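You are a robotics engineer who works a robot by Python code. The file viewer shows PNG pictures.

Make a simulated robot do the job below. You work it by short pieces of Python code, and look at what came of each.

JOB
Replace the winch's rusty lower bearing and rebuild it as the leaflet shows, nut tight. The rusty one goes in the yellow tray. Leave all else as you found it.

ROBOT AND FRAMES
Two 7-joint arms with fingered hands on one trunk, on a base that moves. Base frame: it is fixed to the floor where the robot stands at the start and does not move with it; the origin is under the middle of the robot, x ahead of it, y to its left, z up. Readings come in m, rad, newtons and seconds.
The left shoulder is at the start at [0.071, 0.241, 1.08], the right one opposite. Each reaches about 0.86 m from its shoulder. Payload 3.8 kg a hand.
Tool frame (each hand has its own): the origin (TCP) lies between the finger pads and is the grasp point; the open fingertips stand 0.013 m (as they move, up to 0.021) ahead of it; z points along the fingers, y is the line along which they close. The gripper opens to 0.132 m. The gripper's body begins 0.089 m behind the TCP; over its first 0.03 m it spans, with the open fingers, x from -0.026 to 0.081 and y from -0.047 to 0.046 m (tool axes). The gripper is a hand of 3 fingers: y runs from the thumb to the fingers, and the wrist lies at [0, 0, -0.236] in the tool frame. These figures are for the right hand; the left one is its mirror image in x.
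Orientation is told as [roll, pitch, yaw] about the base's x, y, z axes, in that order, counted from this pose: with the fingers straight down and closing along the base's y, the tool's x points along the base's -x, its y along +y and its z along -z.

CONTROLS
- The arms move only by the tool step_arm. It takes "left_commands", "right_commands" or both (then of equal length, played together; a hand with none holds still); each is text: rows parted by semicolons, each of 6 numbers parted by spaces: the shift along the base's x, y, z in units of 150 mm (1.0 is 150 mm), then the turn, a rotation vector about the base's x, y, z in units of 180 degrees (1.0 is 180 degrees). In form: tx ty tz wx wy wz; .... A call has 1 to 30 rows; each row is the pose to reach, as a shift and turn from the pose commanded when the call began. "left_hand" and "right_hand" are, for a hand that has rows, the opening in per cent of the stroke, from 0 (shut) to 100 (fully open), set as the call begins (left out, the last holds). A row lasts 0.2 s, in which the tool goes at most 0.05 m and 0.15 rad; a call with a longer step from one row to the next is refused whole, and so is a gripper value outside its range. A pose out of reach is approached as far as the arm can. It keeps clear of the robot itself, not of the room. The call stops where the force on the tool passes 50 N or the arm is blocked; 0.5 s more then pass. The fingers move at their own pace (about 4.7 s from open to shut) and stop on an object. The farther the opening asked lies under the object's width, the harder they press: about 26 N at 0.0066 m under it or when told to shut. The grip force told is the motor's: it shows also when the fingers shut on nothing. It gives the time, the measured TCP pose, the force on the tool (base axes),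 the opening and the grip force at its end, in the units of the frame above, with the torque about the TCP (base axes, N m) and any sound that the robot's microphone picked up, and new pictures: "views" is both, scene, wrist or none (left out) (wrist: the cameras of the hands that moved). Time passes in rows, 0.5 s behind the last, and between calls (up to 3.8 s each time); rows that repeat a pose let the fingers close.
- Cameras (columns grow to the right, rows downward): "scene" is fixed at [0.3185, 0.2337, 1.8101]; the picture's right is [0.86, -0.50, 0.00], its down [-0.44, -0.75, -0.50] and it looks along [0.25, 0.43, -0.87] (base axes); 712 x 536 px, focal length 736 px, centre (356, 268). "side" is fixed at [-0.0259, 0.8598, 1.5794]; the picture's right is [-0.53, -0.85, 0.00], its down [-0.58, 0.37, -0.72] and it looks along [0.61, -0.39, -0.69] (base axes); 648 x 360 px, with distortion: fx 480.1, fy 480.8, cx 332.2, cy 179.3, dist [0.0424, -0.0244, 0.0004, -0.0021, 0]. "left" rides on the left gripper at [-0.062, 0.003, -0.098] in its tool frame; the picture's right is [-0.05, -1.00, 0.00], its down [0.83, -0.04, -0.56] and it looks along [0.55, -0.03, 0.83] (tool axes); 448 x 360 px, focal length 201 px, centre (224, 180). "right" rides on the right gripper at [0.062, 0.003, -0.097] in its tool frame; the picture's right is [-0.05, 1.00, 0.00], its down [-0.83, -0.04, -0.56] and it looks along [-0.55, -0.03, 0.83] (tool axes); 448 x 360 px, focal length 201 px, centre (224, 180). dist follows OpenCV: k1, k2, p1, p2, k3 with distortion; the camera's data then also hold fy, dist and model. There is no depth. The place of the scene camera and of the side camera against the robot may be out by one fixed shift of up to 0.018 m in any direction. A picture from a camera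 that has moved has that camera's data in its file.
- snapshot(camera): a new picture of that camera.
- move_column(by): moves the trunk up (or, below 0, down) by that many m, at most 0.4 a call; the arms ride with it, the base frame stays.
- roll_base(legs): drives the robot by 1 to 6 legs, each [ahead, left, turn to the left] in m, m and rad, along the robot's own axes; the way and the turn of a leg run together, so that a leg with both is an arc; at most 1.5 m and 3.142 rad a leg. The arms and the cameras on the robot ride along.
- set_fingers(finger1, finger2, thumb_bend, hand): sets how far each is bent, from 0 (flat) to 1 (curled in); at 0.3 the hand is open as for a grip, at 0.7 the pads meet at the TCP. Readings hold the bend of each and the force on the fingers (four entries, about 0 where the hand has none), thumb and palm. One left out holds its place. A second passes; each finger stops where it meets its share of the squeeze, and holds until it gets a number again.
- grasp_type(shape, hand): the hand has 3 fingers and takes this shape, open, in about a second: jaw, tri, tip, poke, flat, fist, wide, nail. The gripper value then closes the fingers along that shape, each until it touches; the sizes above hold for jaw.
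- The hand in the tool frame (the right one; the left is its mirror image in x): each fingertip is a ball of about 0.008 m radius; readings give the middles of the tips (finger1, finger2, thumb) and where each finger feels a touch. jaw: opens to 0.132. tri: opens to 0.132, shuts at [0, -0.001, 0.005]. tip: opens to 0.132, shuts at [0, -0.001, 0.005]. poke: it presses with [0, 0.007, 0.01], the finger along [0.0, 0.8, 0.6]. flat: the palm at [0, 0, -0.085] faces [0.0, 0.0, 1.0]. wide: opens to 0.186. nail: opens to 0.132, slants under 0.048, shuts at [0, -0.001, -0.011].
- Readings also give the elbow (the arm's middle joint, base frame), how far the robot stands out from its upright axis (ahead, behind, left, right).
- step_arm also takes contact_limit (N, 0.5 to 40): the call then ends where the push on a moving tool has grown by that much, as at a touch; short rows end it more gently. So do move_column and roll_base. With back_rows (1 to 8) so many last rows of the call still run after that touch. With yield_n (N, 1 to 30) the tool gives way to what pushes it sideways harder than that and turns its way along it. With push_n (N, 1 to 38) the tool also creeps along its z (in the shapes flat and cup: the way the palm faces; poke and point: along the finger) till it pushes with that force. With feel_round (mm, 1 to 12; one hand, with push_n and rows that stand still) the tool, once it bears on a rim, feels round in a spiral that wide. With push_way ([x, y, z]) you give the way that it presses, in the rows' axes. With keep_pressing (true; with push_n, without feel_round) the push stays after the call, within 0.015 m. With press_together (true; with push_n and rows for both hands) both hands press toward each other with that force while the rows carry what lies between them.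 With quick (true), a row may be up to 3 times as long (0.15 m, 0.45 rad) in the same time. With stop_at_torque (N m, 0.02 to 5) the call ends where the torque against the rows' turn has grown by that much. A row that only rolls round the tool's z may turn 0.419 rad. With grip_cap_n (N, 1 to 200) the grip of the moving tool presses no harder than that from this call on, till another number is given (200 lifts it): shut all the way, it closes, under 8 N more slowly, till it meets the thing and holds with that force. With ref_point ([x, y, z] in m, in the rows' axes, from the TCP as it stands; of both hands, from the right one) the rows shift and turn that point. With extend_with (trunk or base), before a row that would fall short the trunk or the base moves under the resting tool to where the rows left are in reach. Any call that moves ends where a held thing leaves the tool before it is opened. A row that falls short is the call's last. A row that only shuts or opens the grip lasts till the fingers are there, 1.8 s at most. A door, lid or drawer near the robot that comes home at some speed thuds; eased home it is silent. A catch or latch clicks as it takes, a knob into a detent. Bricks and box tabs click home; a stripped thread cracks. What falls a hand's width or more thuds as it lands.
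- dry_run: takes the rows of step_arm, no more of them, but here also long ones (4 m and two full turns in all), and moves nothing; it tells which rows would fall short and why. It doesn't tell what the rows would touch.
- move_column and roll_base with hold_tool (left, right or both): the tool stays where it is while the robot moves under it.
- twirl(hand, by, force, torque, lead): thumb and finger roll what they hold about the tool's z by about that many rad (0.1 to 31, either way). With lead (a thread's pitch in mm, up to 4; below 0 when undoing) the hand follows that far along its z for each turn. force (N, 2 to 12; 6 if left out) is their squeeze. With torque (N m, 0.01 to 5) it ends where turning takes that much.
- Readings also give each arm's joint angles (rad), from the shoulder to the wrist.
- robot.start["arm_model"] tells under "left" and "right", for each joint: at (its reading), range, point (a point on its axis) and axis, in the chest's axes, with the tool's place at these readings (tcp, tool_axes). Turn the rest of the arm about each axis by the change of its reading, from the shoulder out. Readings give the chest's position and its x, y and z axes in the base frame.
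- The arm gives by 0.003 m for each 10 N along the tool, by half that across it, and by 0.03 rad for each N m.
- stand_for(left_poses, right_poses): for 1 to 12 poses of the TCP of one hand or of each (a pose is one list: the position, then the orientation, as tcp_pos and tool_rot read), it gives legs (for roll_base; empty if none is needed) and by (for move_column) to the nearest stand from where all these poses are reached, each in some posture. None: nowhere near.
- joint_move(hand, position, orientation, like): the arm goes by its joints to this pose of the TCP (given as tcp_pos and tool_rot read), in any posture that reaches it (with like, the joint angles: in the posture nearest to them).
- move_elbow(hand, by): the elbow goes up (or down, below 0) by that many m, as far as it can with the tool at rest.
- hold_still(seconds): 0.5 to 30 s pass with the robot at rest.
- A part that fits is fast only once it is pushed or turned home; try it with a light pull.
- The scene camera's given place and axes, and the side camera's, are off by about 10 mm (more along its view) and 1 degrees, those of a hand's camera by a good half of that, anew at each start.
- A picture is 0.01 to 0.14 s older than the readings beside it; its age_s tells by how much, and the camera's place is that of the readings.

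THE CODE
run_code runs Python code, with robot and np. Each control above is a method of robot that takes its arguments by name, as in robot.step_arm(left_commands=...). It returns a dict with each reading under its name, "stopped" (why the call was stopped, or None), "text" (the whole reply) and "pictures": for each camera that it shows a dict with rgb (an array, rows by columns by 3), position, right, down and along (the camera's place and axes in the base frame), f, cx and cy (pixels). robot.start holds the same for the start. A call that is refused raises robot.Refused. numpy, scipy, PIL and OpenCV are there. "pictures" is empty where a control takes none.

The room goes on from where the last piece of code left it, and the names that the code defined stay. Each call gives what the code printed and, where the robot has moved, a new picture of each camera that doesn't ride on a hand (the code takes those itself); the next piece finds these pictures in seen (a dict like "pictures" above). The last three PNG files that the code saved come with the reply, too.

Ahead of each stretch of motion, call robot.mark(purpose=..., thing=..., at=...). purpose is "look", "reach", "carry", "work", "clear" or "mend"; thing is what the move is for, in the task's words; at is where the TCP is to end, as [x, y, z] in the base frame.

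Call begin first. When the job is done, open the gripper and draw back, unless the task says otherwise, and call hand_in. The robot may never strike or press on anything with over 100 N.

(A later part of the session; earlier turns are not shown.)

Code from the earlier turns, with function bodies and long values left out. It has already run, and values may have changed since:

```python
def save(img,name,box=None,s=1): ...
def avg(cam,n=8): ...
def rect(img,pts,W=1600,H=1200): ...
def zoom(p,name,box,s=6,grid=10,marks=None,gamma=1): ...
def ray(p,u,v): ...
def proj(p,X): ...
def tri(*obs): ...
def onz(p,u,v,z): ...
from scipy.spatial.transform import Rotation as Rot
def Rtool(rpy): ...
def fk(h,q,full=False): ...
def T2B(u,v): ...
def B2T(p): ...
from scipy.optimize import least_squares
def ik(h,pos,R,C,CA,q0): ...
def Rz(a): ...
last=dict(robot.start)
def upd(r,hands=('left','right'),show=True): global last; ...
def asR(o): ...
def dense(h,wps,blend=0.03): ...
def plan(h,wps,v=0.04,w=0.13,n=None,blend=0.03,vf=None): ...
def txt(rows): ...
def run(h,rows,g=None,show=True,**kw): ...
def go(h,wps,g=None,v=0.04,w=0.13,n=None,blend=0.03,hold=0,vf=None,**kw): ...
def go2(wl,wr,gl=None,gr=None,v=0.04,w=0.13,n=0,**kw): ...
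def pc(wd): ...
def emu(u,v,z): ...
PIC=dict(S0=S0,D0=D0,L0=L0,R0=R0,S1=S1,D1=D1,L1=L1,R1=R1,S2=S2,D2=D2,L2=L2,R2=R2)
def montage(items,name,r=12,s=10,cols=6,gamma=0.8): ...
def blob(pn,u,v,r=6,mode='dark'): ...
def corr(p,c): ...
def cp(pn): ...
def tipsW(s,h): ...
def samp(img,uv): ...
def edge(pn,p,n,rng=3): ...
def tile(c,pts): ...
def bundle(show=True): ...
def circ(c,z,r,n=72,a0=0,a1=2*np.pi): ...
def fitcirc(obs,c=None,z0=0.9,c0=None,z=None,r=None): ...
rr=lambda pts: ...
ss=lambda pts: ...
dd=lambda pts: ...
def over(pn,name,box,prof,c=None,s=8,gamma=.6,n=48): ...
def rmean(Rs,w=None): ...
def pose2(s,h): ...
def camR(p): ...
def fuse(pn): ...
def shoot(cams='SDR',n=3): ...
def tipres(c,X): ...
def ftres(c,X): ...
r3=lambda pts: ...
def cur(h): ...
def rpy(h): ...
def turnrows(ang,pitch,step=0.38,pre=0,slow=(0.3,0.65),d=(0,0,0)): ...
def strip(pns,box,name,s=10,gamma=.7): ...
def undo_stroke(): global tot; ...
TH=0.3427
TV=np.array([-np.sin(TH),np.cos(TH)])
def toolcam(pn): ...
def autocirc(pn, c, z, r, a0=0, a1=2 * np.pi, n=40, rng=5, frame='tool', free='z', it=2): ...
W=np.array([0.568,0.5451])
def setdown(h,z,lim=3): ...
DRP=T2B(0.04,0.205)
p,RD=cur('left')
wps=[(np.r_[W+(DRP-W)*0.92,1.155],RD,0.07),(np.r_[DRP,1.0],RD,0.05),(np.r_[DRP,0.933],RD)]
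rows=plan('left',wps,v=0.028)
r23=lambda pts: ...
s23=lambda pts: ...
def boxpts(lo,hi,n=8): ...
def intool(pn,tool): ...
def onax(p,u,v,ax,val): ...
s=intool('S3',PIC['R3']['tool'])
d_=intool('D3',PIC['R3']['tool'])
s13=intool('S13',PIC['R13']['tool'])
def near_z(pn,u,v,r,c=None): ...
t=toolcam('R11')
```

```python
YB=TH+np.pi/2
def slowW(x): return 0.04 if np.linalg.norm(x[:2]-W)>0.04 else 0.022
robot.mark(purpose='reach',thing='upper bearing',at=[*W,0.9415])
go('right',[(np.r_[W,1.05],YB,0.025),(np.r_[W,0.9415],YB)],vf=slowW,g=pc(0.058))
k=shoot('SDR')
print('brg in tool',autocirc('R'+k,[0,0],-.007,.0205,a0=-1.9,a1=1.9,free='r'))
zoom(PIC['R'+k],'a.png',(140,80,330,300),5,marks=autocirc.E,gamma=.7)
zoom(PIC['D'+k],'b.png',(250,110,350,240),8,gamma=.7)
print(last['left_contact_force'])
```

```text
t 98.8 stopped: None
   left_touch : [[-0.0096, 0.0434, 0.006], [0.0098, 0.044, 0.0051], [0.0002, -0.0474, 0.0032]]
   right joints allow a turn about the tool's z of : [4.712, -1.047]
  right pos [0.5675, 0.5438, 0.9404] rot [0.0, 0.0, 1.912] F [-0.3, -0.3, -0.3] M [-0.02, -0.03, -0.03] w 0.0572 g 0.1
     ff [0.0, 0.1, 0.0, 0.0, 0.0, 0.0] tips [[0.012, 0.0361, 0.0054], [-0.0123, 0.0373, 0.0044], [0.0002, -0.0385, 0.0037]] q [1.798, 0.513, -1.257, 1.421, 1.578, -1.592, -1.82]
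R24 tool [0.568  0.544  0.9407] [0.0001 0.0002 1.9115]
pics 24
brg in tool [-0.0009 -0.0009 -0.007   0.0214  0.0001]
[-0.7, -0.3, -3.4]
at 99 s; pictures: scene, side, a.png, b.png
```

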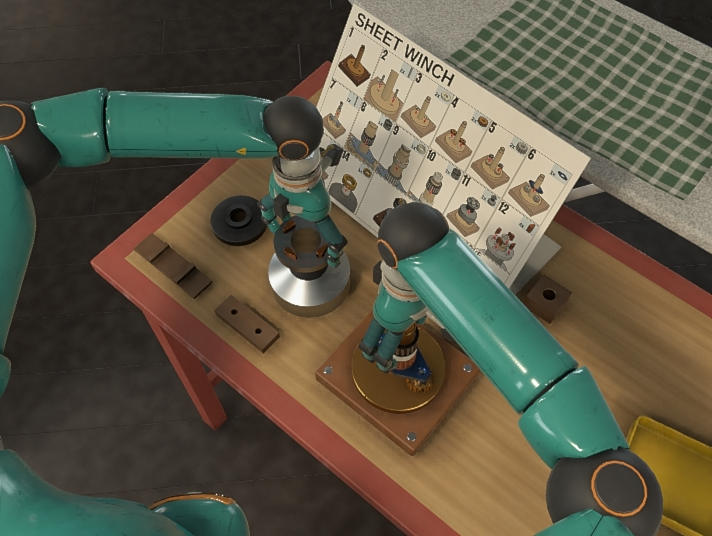

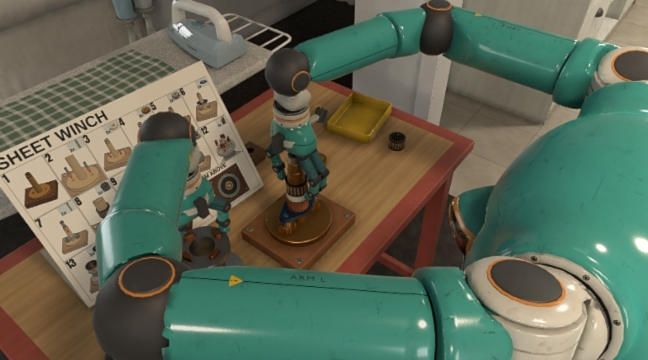

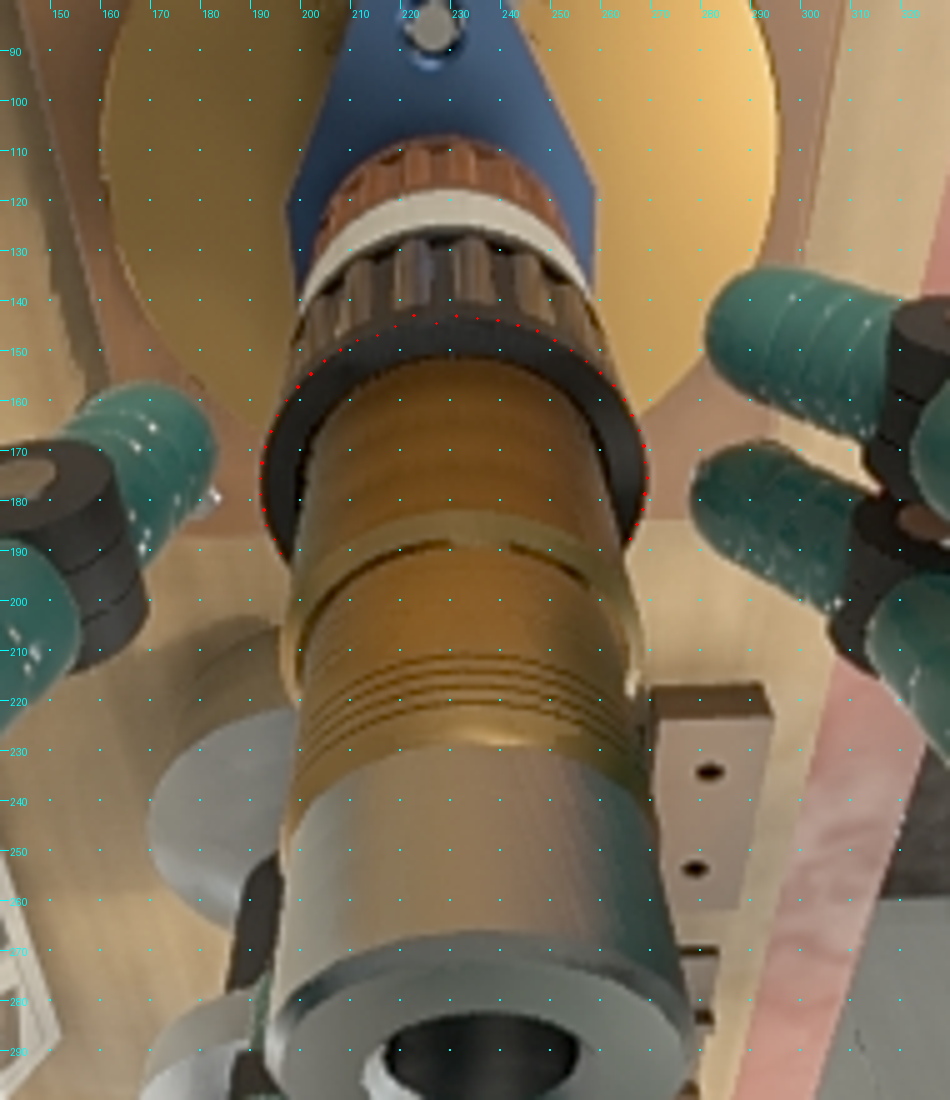

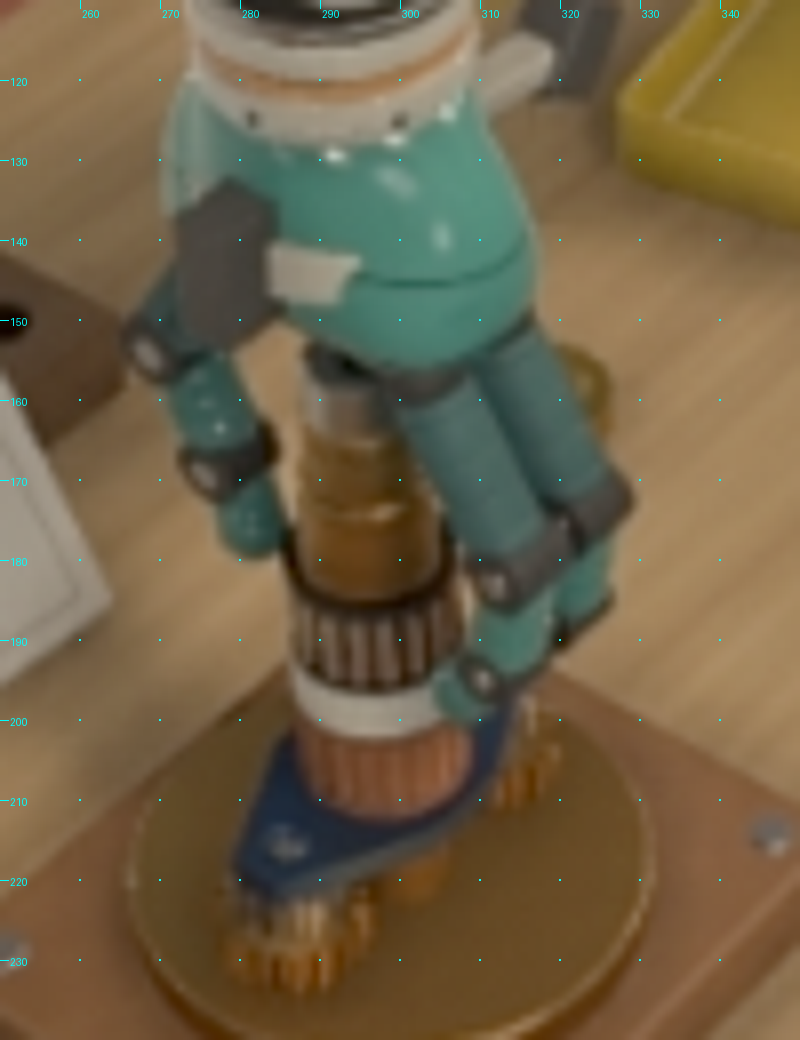

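```python
R=cur('right')[1];d=np.r_[R@[-0.0010,-0.0012,0],0,0,0]
r=run('right',[d]*5,g=0,grip_cap_n=12)
k=shoot('R');kub0=k
print('brg in tool',autocirc('R'+k,[0,0],-.007,.0214,a0=-1.9,a1=1.9,free='z'))
UBP=T2B(0.015,-0.19)
robot.mark(purpose='carry',thing='upper bearing',at=[*UBP,0.82])
r=run('right',[[0,0,z,0,0,0] for z in (0.003,0.009,0.02,0.034,0.05,0.066,0.082,0.096,0.104)])
k=shoot('SDR');kub1=k
print('brg in tool',autocirc('R'+k,[0,0],-.007,.0214))
zoom(PIC['R'+k],'a.png',(140,60,330,240),5,marks=autocirc.E,gamma=.7)
zoom(PIC['D'+k],'b.png',(250,110,350,240),8,gamma=.7)
```

```text
t 100.3 stopped: None
   left_mean force : [-0.21, -0.53, -3.28]
   left_touch : [[-0.0104, 0.0433, 0.0048], [0.0108, 0.0434, 0.0045], [0.0003, -0.0471, 0.0035]]
   right_mean force : [-0.12, 0.01, 0.12]
   right_touch : [[0.01, 0.0201, 0.0046], [-0.008, 0.0186, 0.0049], [0.001, -0.0196, 0.0043]]
   right joints allow a turn about the tool's z of : [4.887, -1.047]
  right pos [0.5685, 0.5484, 0.9408] rot [0.0, 0.0, 1.912] F [-0.3, 1.6, -0.5] M [0.0, 0.01, 0.04] w 0.0346 g 8.7
     ff [3.5, 2.1, 0.1, 0.1, 6.0, 0.0] tips [[0.0124, 0.026, 0.0055], [-0.0121, 0.0242, 0.0046], [-0.0005, -0.0273, 0.0043]] q [1.801, 0.504, -1.257, 1.408, 1.58, -1.593, -1.824]
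R25 tool [0.5684 0.5474 0.9415] [0.001  0.0002 1.9116]
pics 25
brg in tool [ 0.0015  0.0004 -0.007   0.0214  0.0001]
t 102.5 stopped: None
   left_touch : [[-0.0101, 0.0434, 0.0055], [0.0093, 0.0445, 0.005], [0.0005, -0.0468, 0.0023]]
   right_touch : [[0.0108, 0.021, 0.0065], [-0.008, 0.0181, 0.0049], [0.0012, -0.0201, 0.0036]]
   right joints allow a turn about the tool's z of : [4.887, -1.047]
  right pos [0.571, 0.5477, 1.047] rot [0.0, -0.002, 1.912] F [-0.7, -0.4, -1.4] M [-0.01, -0.03, -0.03] w 0.0336 g 12.0
     ff [6.2, 4.7, 0.0, 0.0, 10.8, 0.0] tips [[0.012, 0.0254, 0.0065], [-0.0119, 0.0237, 0.0051], [0.0003, -0.0259, 0.0047]] q [1.958, 0.524, -1.169, 1.328, 1.7, -1.744, -1.859]
R26 tool [0.5702 0.5475 1.0477] [-0.0006 -0.0013  1.9116]
pics 26
brg in tool [ 0.0026  0.001  -0.0079  0.0214  0.0001]
at 102 s; pictures: scene, side, a.png, b.png
```

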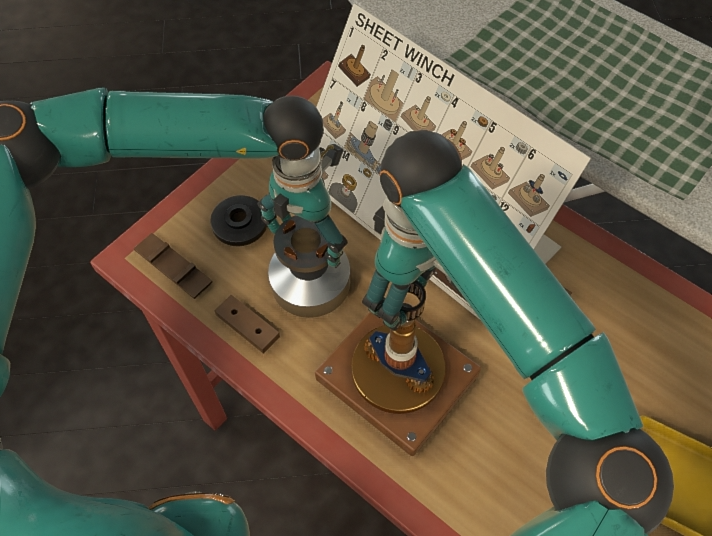

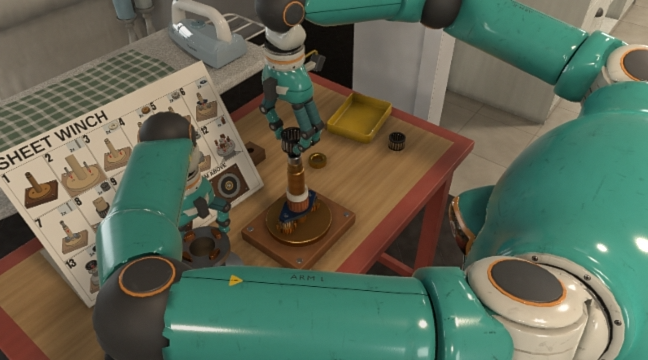

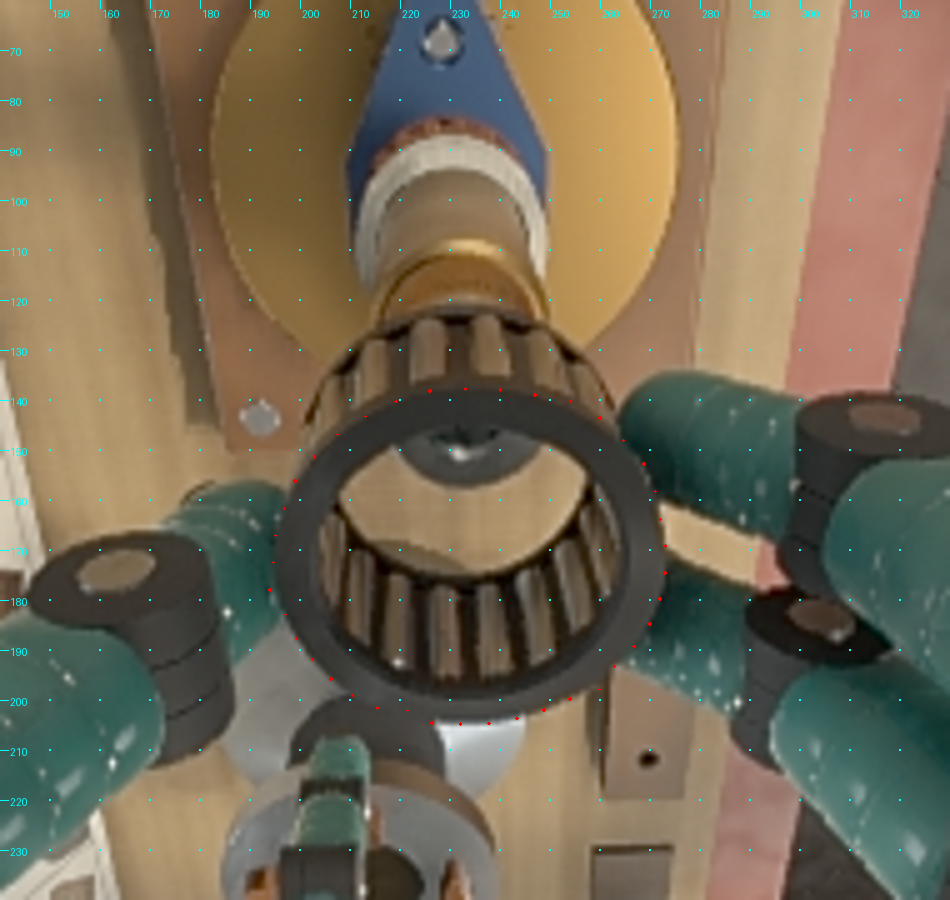

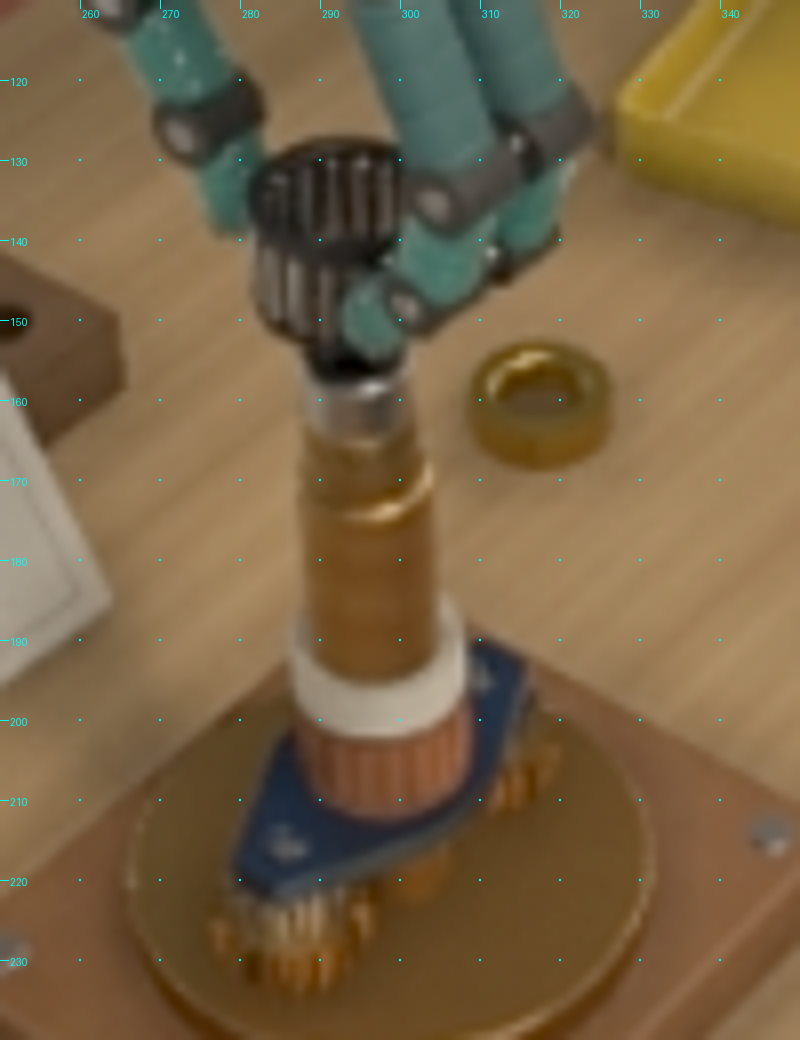

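```python
wps=[(np.r_[W+(UBP-W)*0.8,1.048],YB,0.08),(np.r_[UBP,0.90],YB,0.05),(np.r_[UBP,0.827],YB)]
go('right',wps)
setdown('right',0.8165)
k=shoot('R');kub2=k
print('brg in tool',autocirc('R'+k,[0.002,0],-.007,.0214))
print('bore',autocirc('R'+kub1,[0.0026,0.001],-.0079,.0168,a0=-1.2,a1=1.2,rng=2,free='r'))
def tilted(yaw,th): return Rtool([0,0,yaw])@Rot.from_euler('y',-th).as_matrix()
Rt=tilted(YB,np.radians(25));print(Rt, 'up in tool',Rt.T@[0,0,1])
```

```text
t 105.0 stopped: None
   left_touch : [[-0.0096, 0.0433, 0.0046], [0.0102, 0.0438, 0.0045], [0.0008, -0.0472, 0.0028]]
   right_touch : [[0.0102, 0.0209, 0.006], [-0.0078, 0.0183, 0.0047], [0.0007, -0.0198, 0.0039]]
   right joints allow a turn about the tool's z of : [5.061, -0.873]
  right pos [0.6448, 0.3718, 0.8248] rot [0.0, 0.0, 1.914] F [-0.6, 0.7, -1.2] M [0.02, -0.03, -0.01] w 0.0336 g 11.5
     ff [6.2, 4.7, 0.0, 0.0, 10.7, 0.0] tips [[0.012, 0.0254, 0.0065], [-0.0119, 0.0237, 0.0051], [0.0003, -0.0259, 0.0047]] q [1.456, 0.922, -1.279, 1.656, 1.422, -1.41, -2.056]
t 106.5 stopped: stopped in row 3 (right hand): the force on the tool changed by as much as was asked; the commanded pose now lies on the row's line, as far along as the tool got
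   left_touch : [[-0.01, 0.0431, 0.0048], [0.0095, 0.044, 0.0054], [0.0003, -0.0476, 0.0033]]
   right_touch : [[0.01, 0.021, 0.0054], [-0.008, 0.0178, 0.0057], [0.0013, -0.0201, 0.0036]]
   right joints allow a turn about the tool's z of : [5.236, -0.873]
   stopped in row 3 (right hand) : the force on the tool changed by as much as was asked; the commanded pose now lies on the row's line, as far along as the tool got
  right pos [0.6455, 0.3712, 0.8202] rot [0.0, 0.0, 1.912] F [-0.1, -0.6, -0.1] M [-0.01, 0.02, -0.02] w 0.0331 g 12.2
     ff [6.7, 5.0, 0.0, 0.0, 11.2, 0.0] tips [[0.0124, 0.0262, 0.0053], [-0.0119, 0.0237, 0.0051], [0.0003, -0.0259, 0.0047]] q [1.445, 0.916, -1.283, 1.655, 1.414, -1.403, -2.054]
R27 tool [0.6443 0.3714 0.8193] [0.0012 0.0008 1.912 ]
pics 27
brg in tool [ 0.0021  0.0009 -0.0076  0.0214  0.0001]
bore [ 0.0033  0.0009 -0.0079  0.0164  0.0001]
[[ 0.3045 -0.9419 -0.142 ]
 [-0.8536 -0.336   0.398 ]
 [-0.4226  0.     -0.9063]] up in tool [-0.4226  0.     -0.9063]
at 106 s; pictures: scene, side
```

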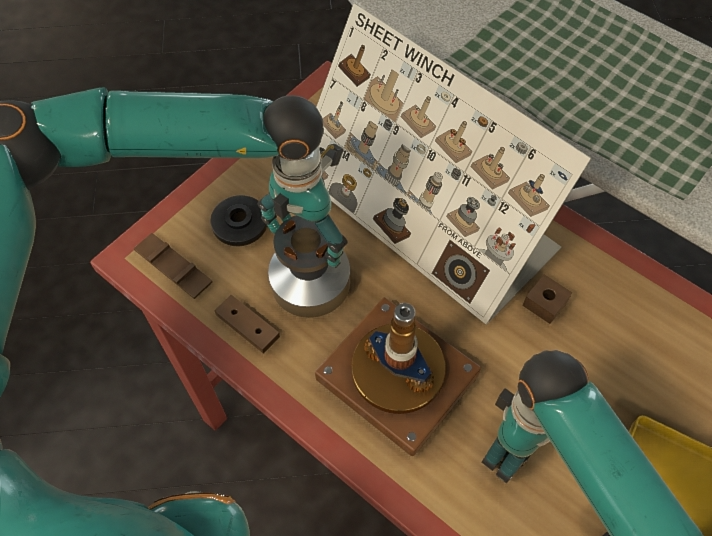

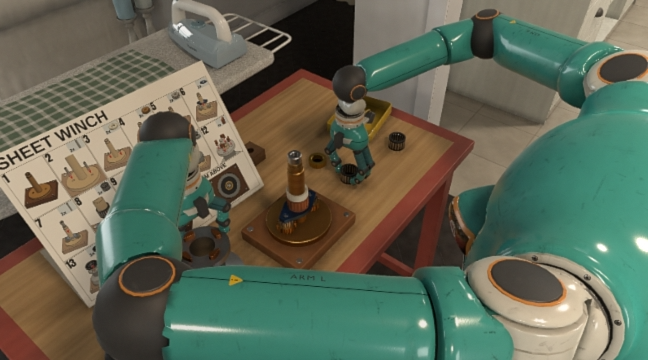

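```python
GC=np.array([0,0.0005,0.005])
def tcpfor(c,R,g=GC): return np.array(c)-R@g
robot.mark(purpose='clear',thing='upper bearing',at=[*UBP,0.82])
run('right',[np.zeros(6)],g=pc(0.058),show=False)
Rt=tilted(YB,np.radians(25))
robot.mark(purpose='reach',thing='spacer',at=list(tcpfor([*W,0.9148],Rt)))
p=cur('right')[0]
wps=[(p+[0,0,0.06],tilted(YB,0.08),0.03),(tcpfor([*(W-0.09*TV),0.935],Rt),Rt,0.04),(tcpfor([*W,0.935],Rt),Rt,0.008),(tcpfor([*W,0.926],Rt),Rt)]
rows=plan('right',wps,vf=lambda x:0.035 if np.linalg.norm(x[:2]-W)>0.05 else 0.018)
t=robot.dry_run(right_commands=txt(rows))['text'];print(t)
if 'every row' in t:
    run('right',rows)
    k=shoot('SDR')
    print('spacer top',autocirc('R'+k,W,.9225,.0205,a0=TH-np.pi/2-1.6,a1=TH-np.pi/2+1.6,frame='w',free='r',rng=3))
    over('R'+k,'a.png',(140,60,330,300),[(.9225,.0205),(.9065,.0205),(.88,.021),(1.011,.013),(.975,.0155)],s=4,gamma=.8)
    zoom(PIC['D'+k],'b.png',(260,110,370,240),8,gamma=.7)
```

```text
every row is in reach
right fingertips at the last pose, as now bent (base frame): [[0.537, 0.522, 0.92], [0.531, 0.542, 0.931], [0.604, 0.556, 0.927]]
t 110.3 stopped: None
   left_touch : [[-0.01, 0.0434, 0.0049], [0.0102, 0.0438, 0.0053], [-0.0001, -0.0472, 0.0024]]
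   right joints allow a turn about the tool's z of : [4.887, -1.047]
  right pos [0.57, 0.5443, 0.9296] rot [-0.002, -0.436, 1.921] F [-0.5, -0.3, 0.3] M [0.0, -0.04, 0.01] w 0.0579 g 0.0
     ff [0.0, 0.0, 0.0, 0.0, 0.0, 0.0] tips [[0.0118, 0.0375, 0.0061], [-0.0118, 0.0358, 0.0047], [-0.0007, -0.0374, 0.0042]] q [1.541, 0.728, -1.093, 1.644, 1.576, -1.255, -1.918]
R28 tool [0.5699 0.5444 0.9294] [-0.0014 -0.4342  1.9197]
pics 28
spacer top [0.569  0.5444 0.9225 0.0208 0.0001]
at 110 s; pictures: scene, side, a.png, b.png
```

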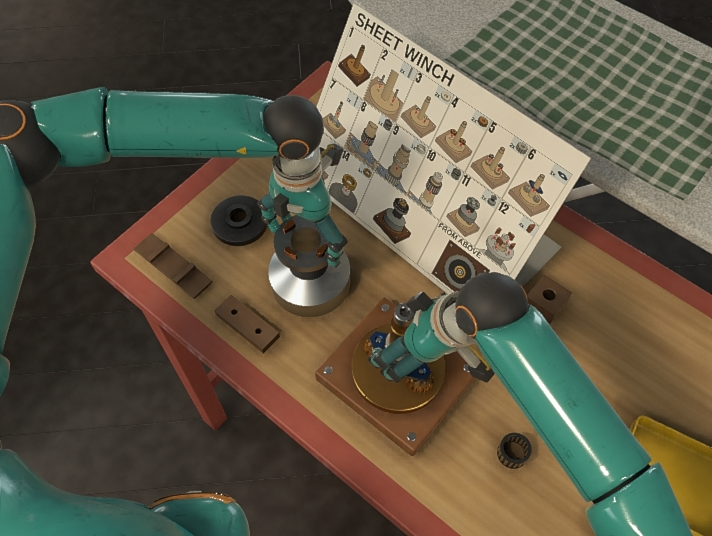

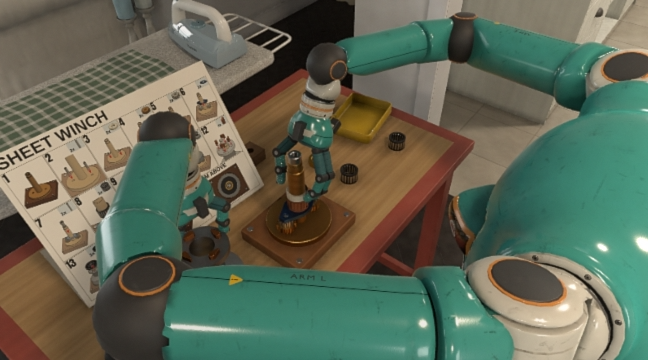

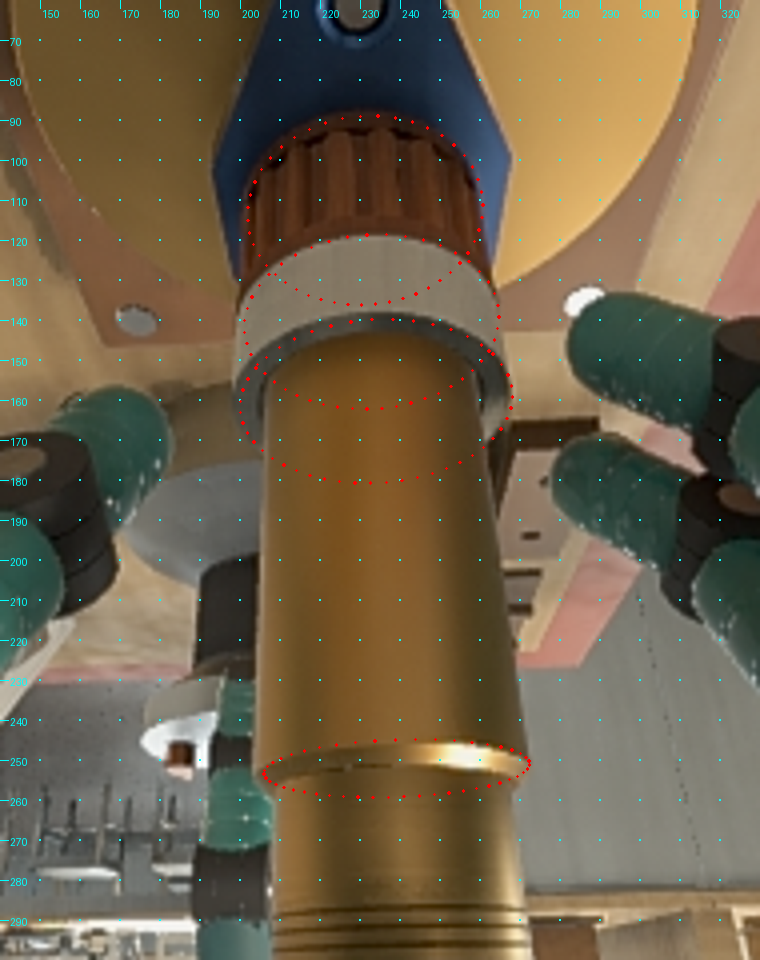

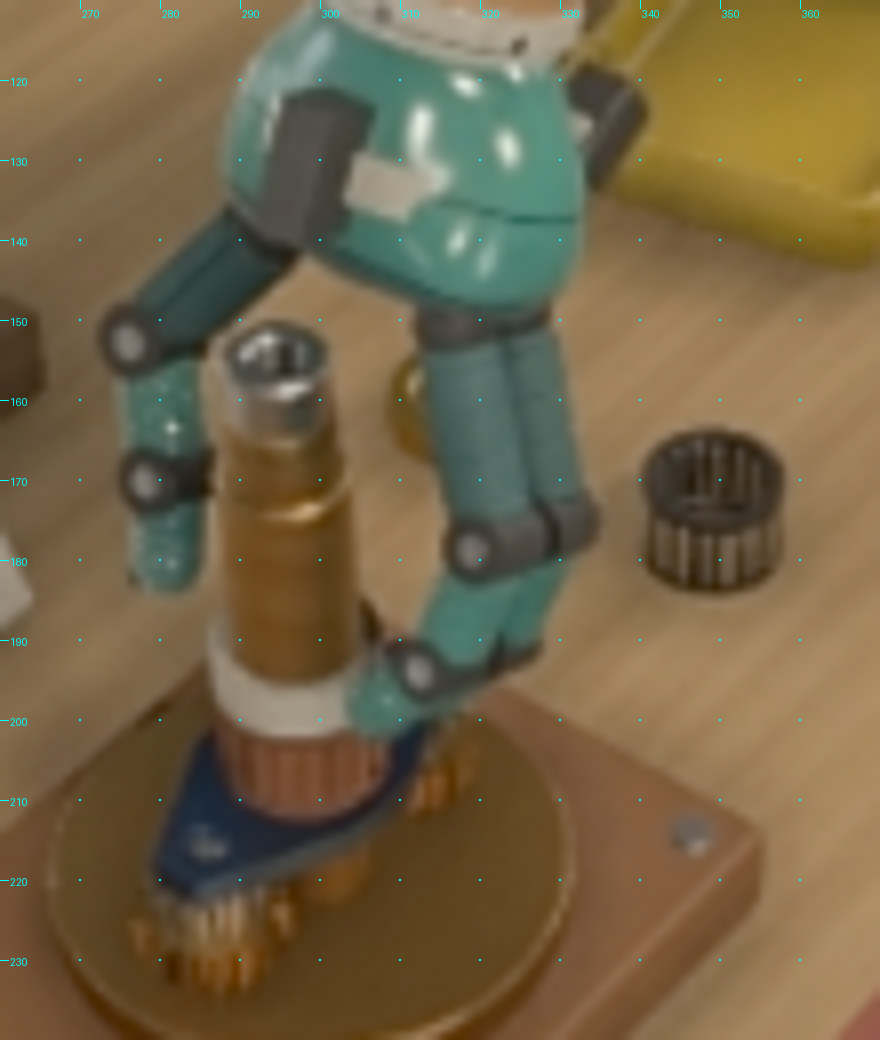

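```python
d=np.array([0.0002,-0.0007,-0.0103,0,0,0])
r=run('right',[d*.45,d*.85,d],contact_limit=3)
k=shoot('R')
c=autocirc('R'+k,W,.9225,.0208,a0=TH-np.pi/2-1.6,a1=TH-np.pi/2+1.6,frame='w',free='z',rng=3)
p,R=cur('right');print('spacer top',c,'grasp centre',p+R@GC)
if r['stopped'] is None and abs((p+R@GC)[2]-0.9143)<0.0017:
    r=run('right',[np.zeros(6)],g=0,grip_cap_n=9);print(cur('right')[0])
    k=shoot('SDR');ksp0=k
over('R'+k,'a.png',(140,60,330,300),[(.922,.0208),(.9065,.0208)],s=4,gamma=.8)
zoom(avg('side',3),'b.png',(260,110,370,240),8,gamma=.7)
```

```text
t 111.5 stopped: None
   left_touch : [[-0.0105, 0.0437, 0.0044], [0.0106, 0.0441, 0.0053], [0.0002, -0.0471, 0.0037]]
   right joints allow a turn about the tool's z of : [4.887, -1.047]
  right pos [0.5683, 0.5432, 0.9175] rot [-0.002, -0.436, 1.921] F [0.2, 0.3, 0.1] M [0.0, 0.01, -0.01] w 0.0579 g 0.0
     ff [0.0, 0.0, 0.1, 0.1, 0.0, 0.1] tips [[0.0118, 0.0375, 0.0061], [-0.0118, 0.0358, 0.0047], [-0.0007, -0.0374, 0.0042]] q [1.522, 0.728, -1.1, 1.649, 1.562, -1.241, -1.922]
R29 tool [0.5685 0.5428 0.9182] [-0.0011 -0.4344  1.9203]
pics 29
spacer top [0.5685 0.5437 0.9224 0.0208 0.0001] grasp centre [0.5673 0.5446 0.9137]
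t 113.1 stopped: None
   left_mean force : [0.03, 0.26, -7.59]
   left_touch : [[-0.0096, 0.0427, 0.0049], [0.0107, 0.0446, 0.0047], [0.0001, -0.0467, 0.0027]]
   right_mean force : [-0.03, -0.12, 0.26]
   right_touch : [[0.0091, 0.0204, 0.0073], [-0.0103, 0.0199, 0.0055], [0.0, -0.0195, 0.0045]]
   right joints allow a turn about the tool's z of : [4.887, -1.047]
  right pos [0.5686, 0.5432, 0.9175] rot [-0.002, -0.436, 1.919] F [-0.4, 1.0, 0.6] M [-0.03, 0.02, -0.01] w 0.0345 g 9.3
     ff [3.6, 4.1, 0.0, 0.0, 8.0, 0.1] tips [[0.0123, 0.0253, 0.0051], [-0.0125, 0.0253, 0.0047], [0.0006, -0.0269, 0.004]] q [1.522, 0.728, -1.1, 1.649, 1.562, -1.241, -1.922]
[0.5687 0.5428 0.9182]
R30 tool [0.5687 0.5428 0.9182] [-0.0011 -0.4344  1.9195]
pics 30
at 113 s; pictures: scene, side, a.png, b.png
```

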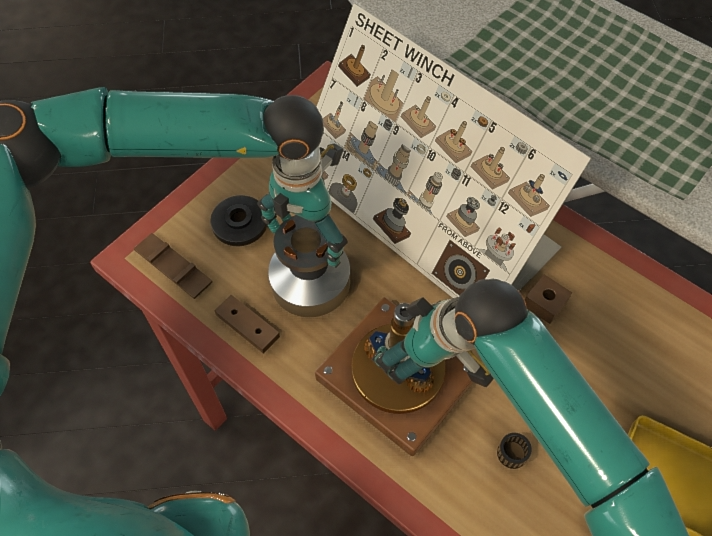

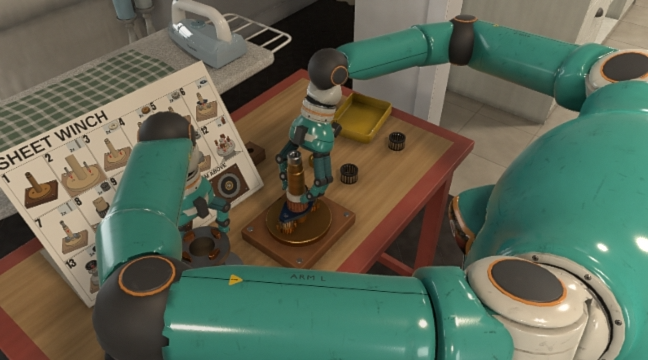

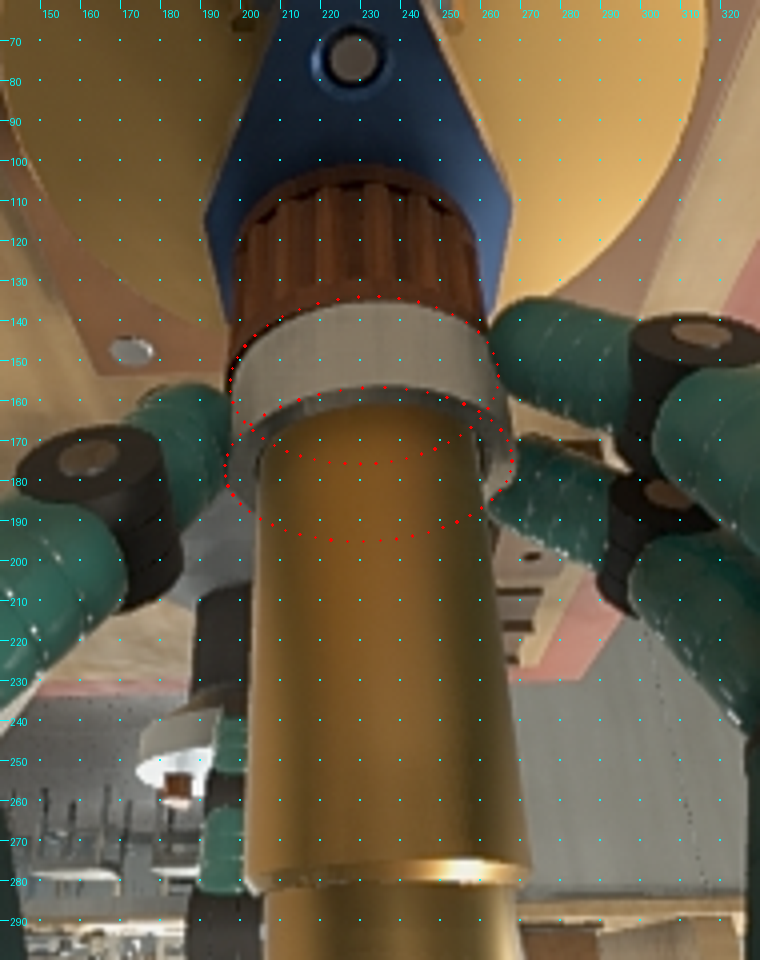

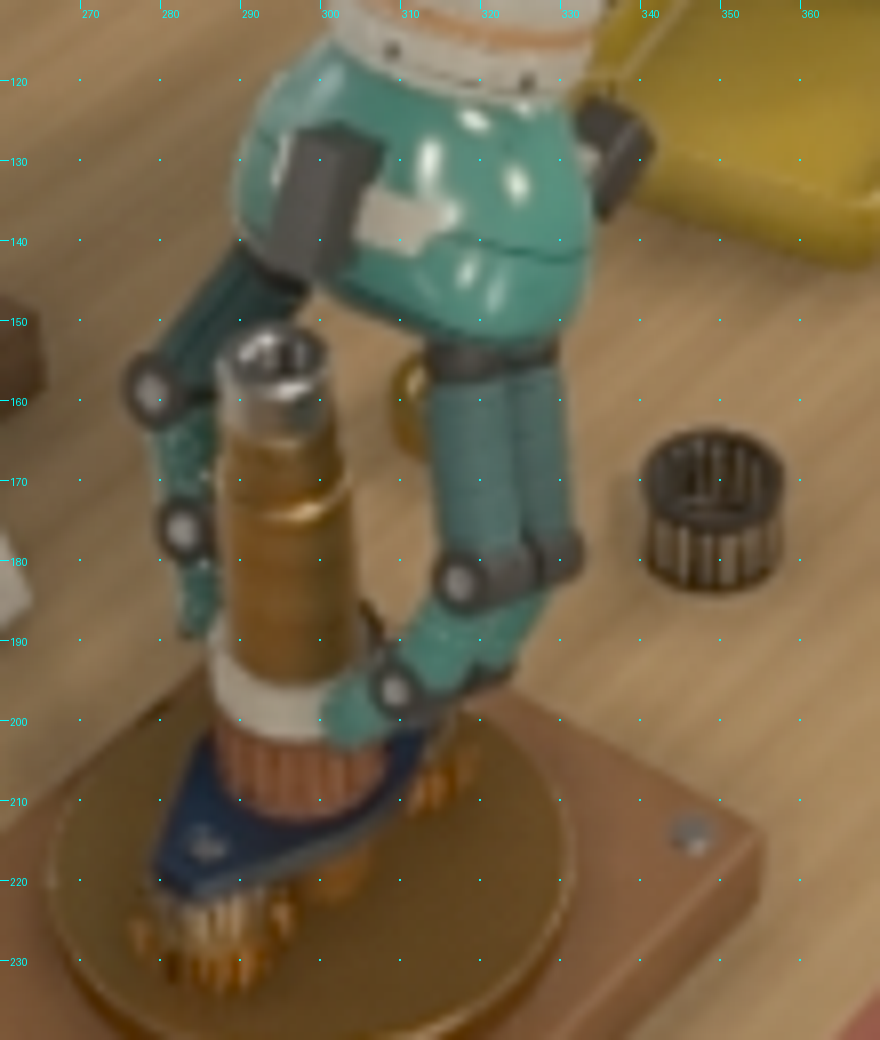

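```python
SPP=T2B(-0.075,-0.19)
robot.mark(purpose='carry',thing='spacer',at=[*SPP,0.819])
r=run('right',[[0,0,z,0,0,0] for z in (0.003,0.008,0.014,0.02)],contact_limit=5)
k=shoot('DR')
strip(['R'+ksp0,'R'+k],(160,90,320,230),'a.png',5)
zoom(PIC['D'+k],'b.png',(260,110,370,240),7,gamma=.7)
```

```text
t 114.4 stopped: None
   left_touch : [[-0.0103, 0.0431, 0.0057], [0.0097, 0.0443, 0.0048], [0.0005, -0.0473, 0.0021]]
   right_touch : [[0.009, 0.0196, 0.0068], [-0.0098, 0.0184, 0.0052], [-0.0009, -0.0201, 0.0042]]
   right joints allow a turn about the tool's z of : [4.887, -1.047]
  right pos [0.5694, 0.5432, 0.9378] rot [-0.002, -0.436, 1.919] F [2.2, 2.2, -0.1] M [-0.06, -0.01, -0.04] w 0.0345 g 9.3
     ff [3.5, 4.1, 0.0, 0.1, 9.7, 0.0] tips [[0.0123, 0.0253, 0.0051], [-0.0125, 0.0253, 0.0047], [0.0006, -0.0269, 0.004]] q [1.55, 0.738, -1.079, 1.656, 1.587, -1.271, -1.909]
R31 tool [0.5691 0.5425 0.9386] [-0.0006 -0.4344  1.9182]
pics 31
at 114 s; pictures: scene, side, a.png, b.png
```

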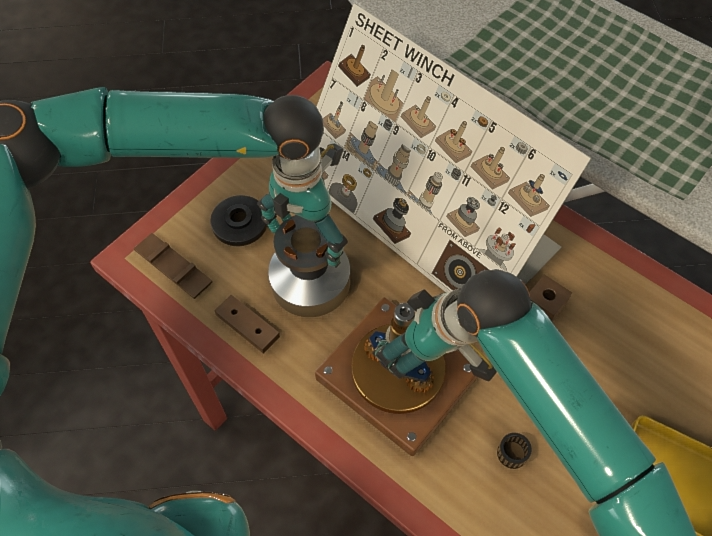

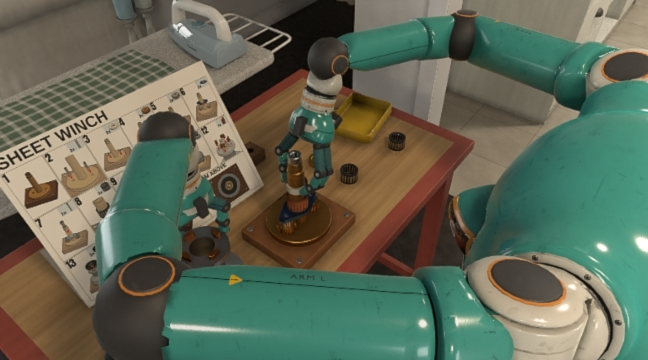

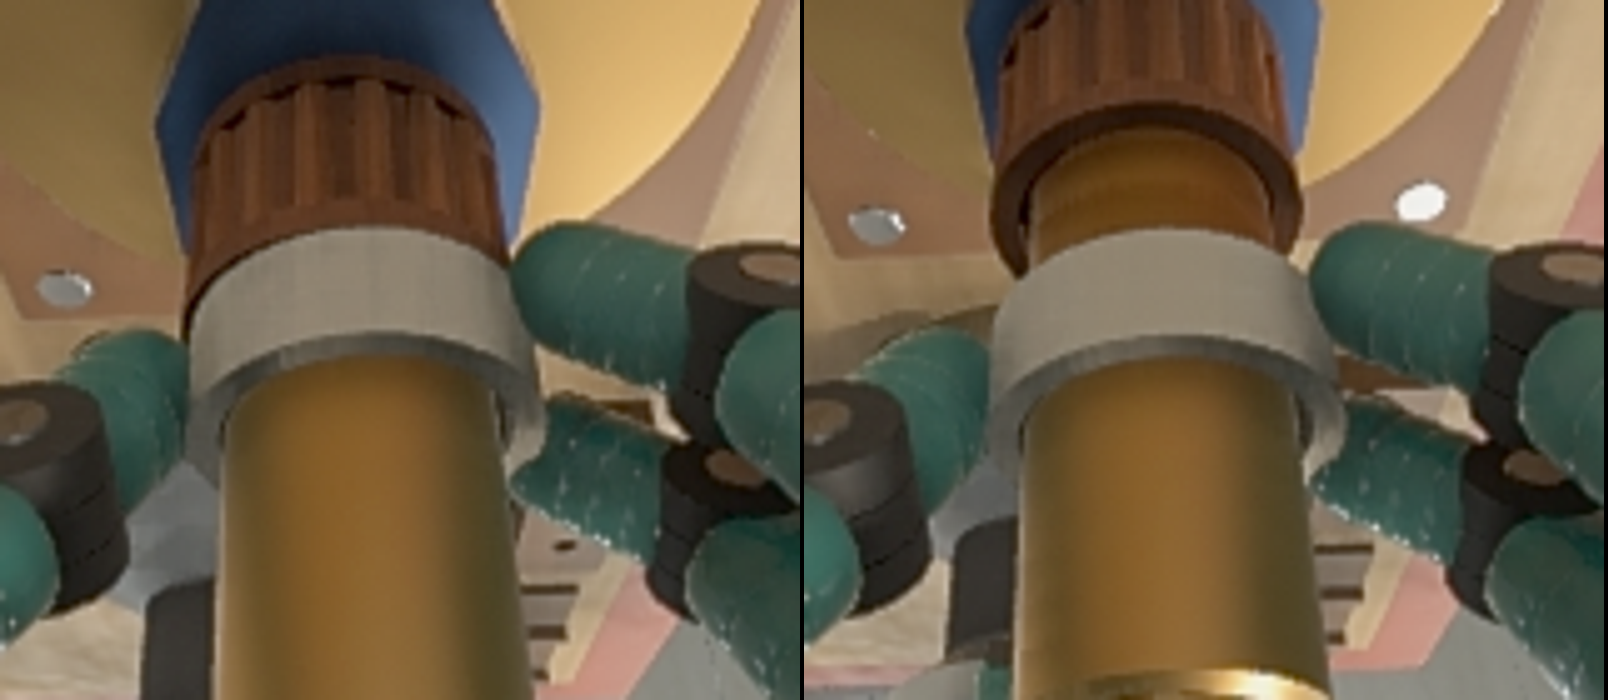

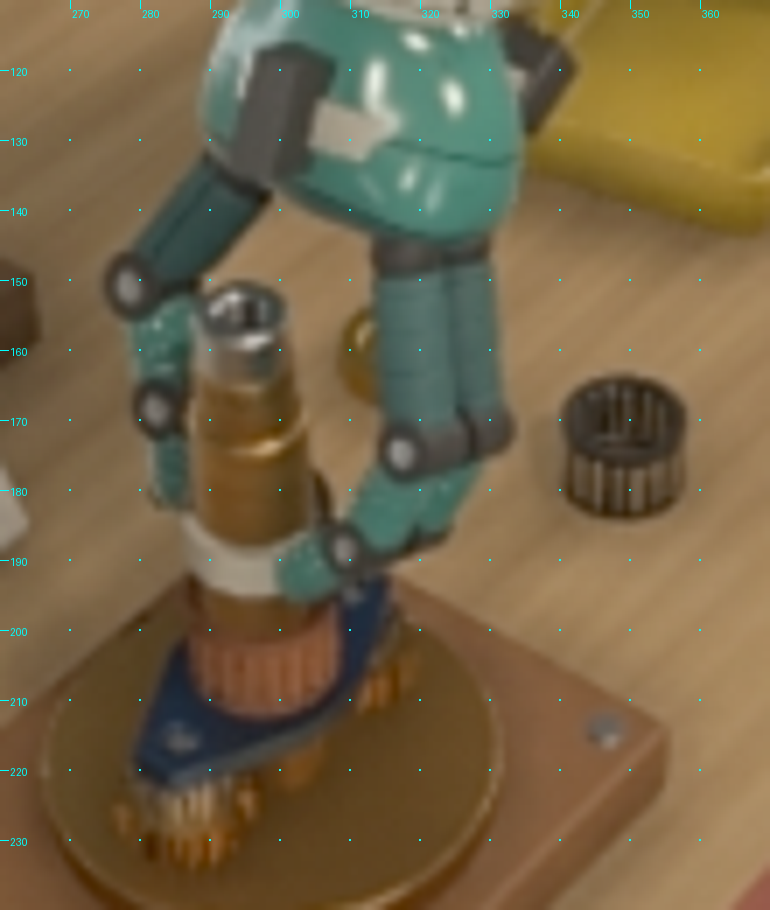

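```python
r=run('right',[[0.0008,0.0008,z,0,0,0] for z in (0.004,0.012,0.024,0.038,0.054,0.07,0.086,0.098)])
k=shoot('DR');ksp1=k
strip(['R'+ksp0,'R'+k],(160,90,320,230),'a.png',5)
zoom(PIC['D'+k],'b.png',(260,90,370,220),7,gamma=.7)
def ringfit(pn,top,ax,r,h,ri=None,rng=4,name=None,skip=0.55):
    # ring pose in the tool frame from its top rim and the near arc of its bottom rim
    cam=toolcam(pn);top=np.array(top,float);ax=np.array(ax,float)
    def frame(ax):
        ax=ax/np.linalg.norm(ax);e1=cam['position']-top;e1=e1-ax*(e1@ax);e1/=np.linalg.norm(e1);return e1,np.cross(ax,e1),ax
    arcs=[(0,r,np.linspace(-np.pi,np.pi,48,endpoint=False)),(-h,r,np.linspace(-1.15,1.15,18))]
    if ri: arcs+=[(-h,ri,np.pi+np.linspace(-.5,.5,8))]
    for j in range(3):
        e1,e2,a=frame(ax);E=[]
        for dz,rr_,an in arcs:
            U=np.outer(np.cos(an),e1)+np.outer(np.sin(an),e2)
            P=proj(cam,top+dz*a+rr_*U);T=proj(cam,top+dz*a+rr_*(U+0.01*np.cross(a,U)))-P;N=np.c_[T[:,1],-T[:,0]];N/=np.linalg.norm(N,axis=1)[:,None]
            E+=[(dz,rr_,u,n,edge(pn,p,n,[rng,2,1.2][j])[0]) for u,p,n in zip(U,P,N)]
        def f(x):
            Rr=Rot.from_rotvec(x[3]*e1+x[4]*e2).as_matrix()
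            return [(proj(cam,top+x[:3]+Rr@(dz*a+rr_*u))[0]-e)@n for dz,rr_,u,n,e in E]
        s=least_squares(f,np.zeros(5),x_scale=[.001]*3+[.03]*2,loss='cauchy',f_scale=.4)
        top=top+s.x[:3];ax=Rot.from_rotvec(s.x[3]*e1+s.x[4]*e2).as_matrix()@a
    tp,tR=PIC[pn]['tool']
    print(pn,'ring top(tool)',top,'axis(tool)',ax,'| world top',tp+tR@top,'bottom',tp+tR@(top-h*ax),'axis',tR@ax,'med',np.median(np.abs(s.fun)).round(2))
    if name:
        e1,e2,a=frame(ax);pts=np.vstack([top+dz*a+rr_*(np.outer(np.cos(an),e1)+np.outer(np.sin(an),e2)) for dz,rr_,an in arcs]);uv=proj(cam,pts);c=uv.mean(0).astype(int);m=int(np.ptp(uv[:,0])/2+25)
        zoom(PIC[pn],name,(c[0]-m,c[1]-m,c[0]+m,c[1]+m),max(3,420//m),marks=uv,gamma=.65,grid=0)
    return top,ax
up=PIC['R'+k]['tool'][1].T@[0,0,1]
sp=ringfit('R'+k,GC+0.0085*up,up,.0208,.0155,name='c.png')
```

```text
t 116.3 stopped: None
   left_touch : [[-0.0101, 0.043, 0.005], [0.0099, 0.0437, 0.0054], [0.0001, -0.047, 0.002]]
   right_touch : [[0.0097, 0.0202, 0.0069], [-0.0094, 0.0188, 0.0057], [-0.0003, -0.0197, 0.0033]]
   right joints allow a turn about the tool's z of : [5.411, -1.047]
  right pos [0.5692, 0.5439, 1.0366] rot [-0.002, -0.436, 1.919] F [0.4, 0.0, 0.2] M [-0.01, -0.01, 0.03] w 0.0346 g 8.7
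     ff [4.1, 4.3, 0.0, 0.0, 8.7, 0.0] tips [[0.0123, 0.0253, 0.0051], [-0.0125, 0.0253, 0.0047], [0.0006, -0.0269, 0.004]] q [1.709, 0.761, -0.997, 1.62, 1.723, -1.41, -1.881]
R32 tool [0.5692 0.5437 1.0366] [-0.0017 -0.4347  1.919 ]
pics 32
R32 ring top(tool) [-0.0038  0.0004 -0.004 ] axis(tool) [-0.4718  0.0111 -0.8816] | world top [0.5682 0.5453 1.0418] bottom [0.5687 0.5445 1.0263] axis [-0.0312  0.0489  0.9983] med 0.44
at 116 s; pictures: scene, side, a.png, b.png, c.png
```

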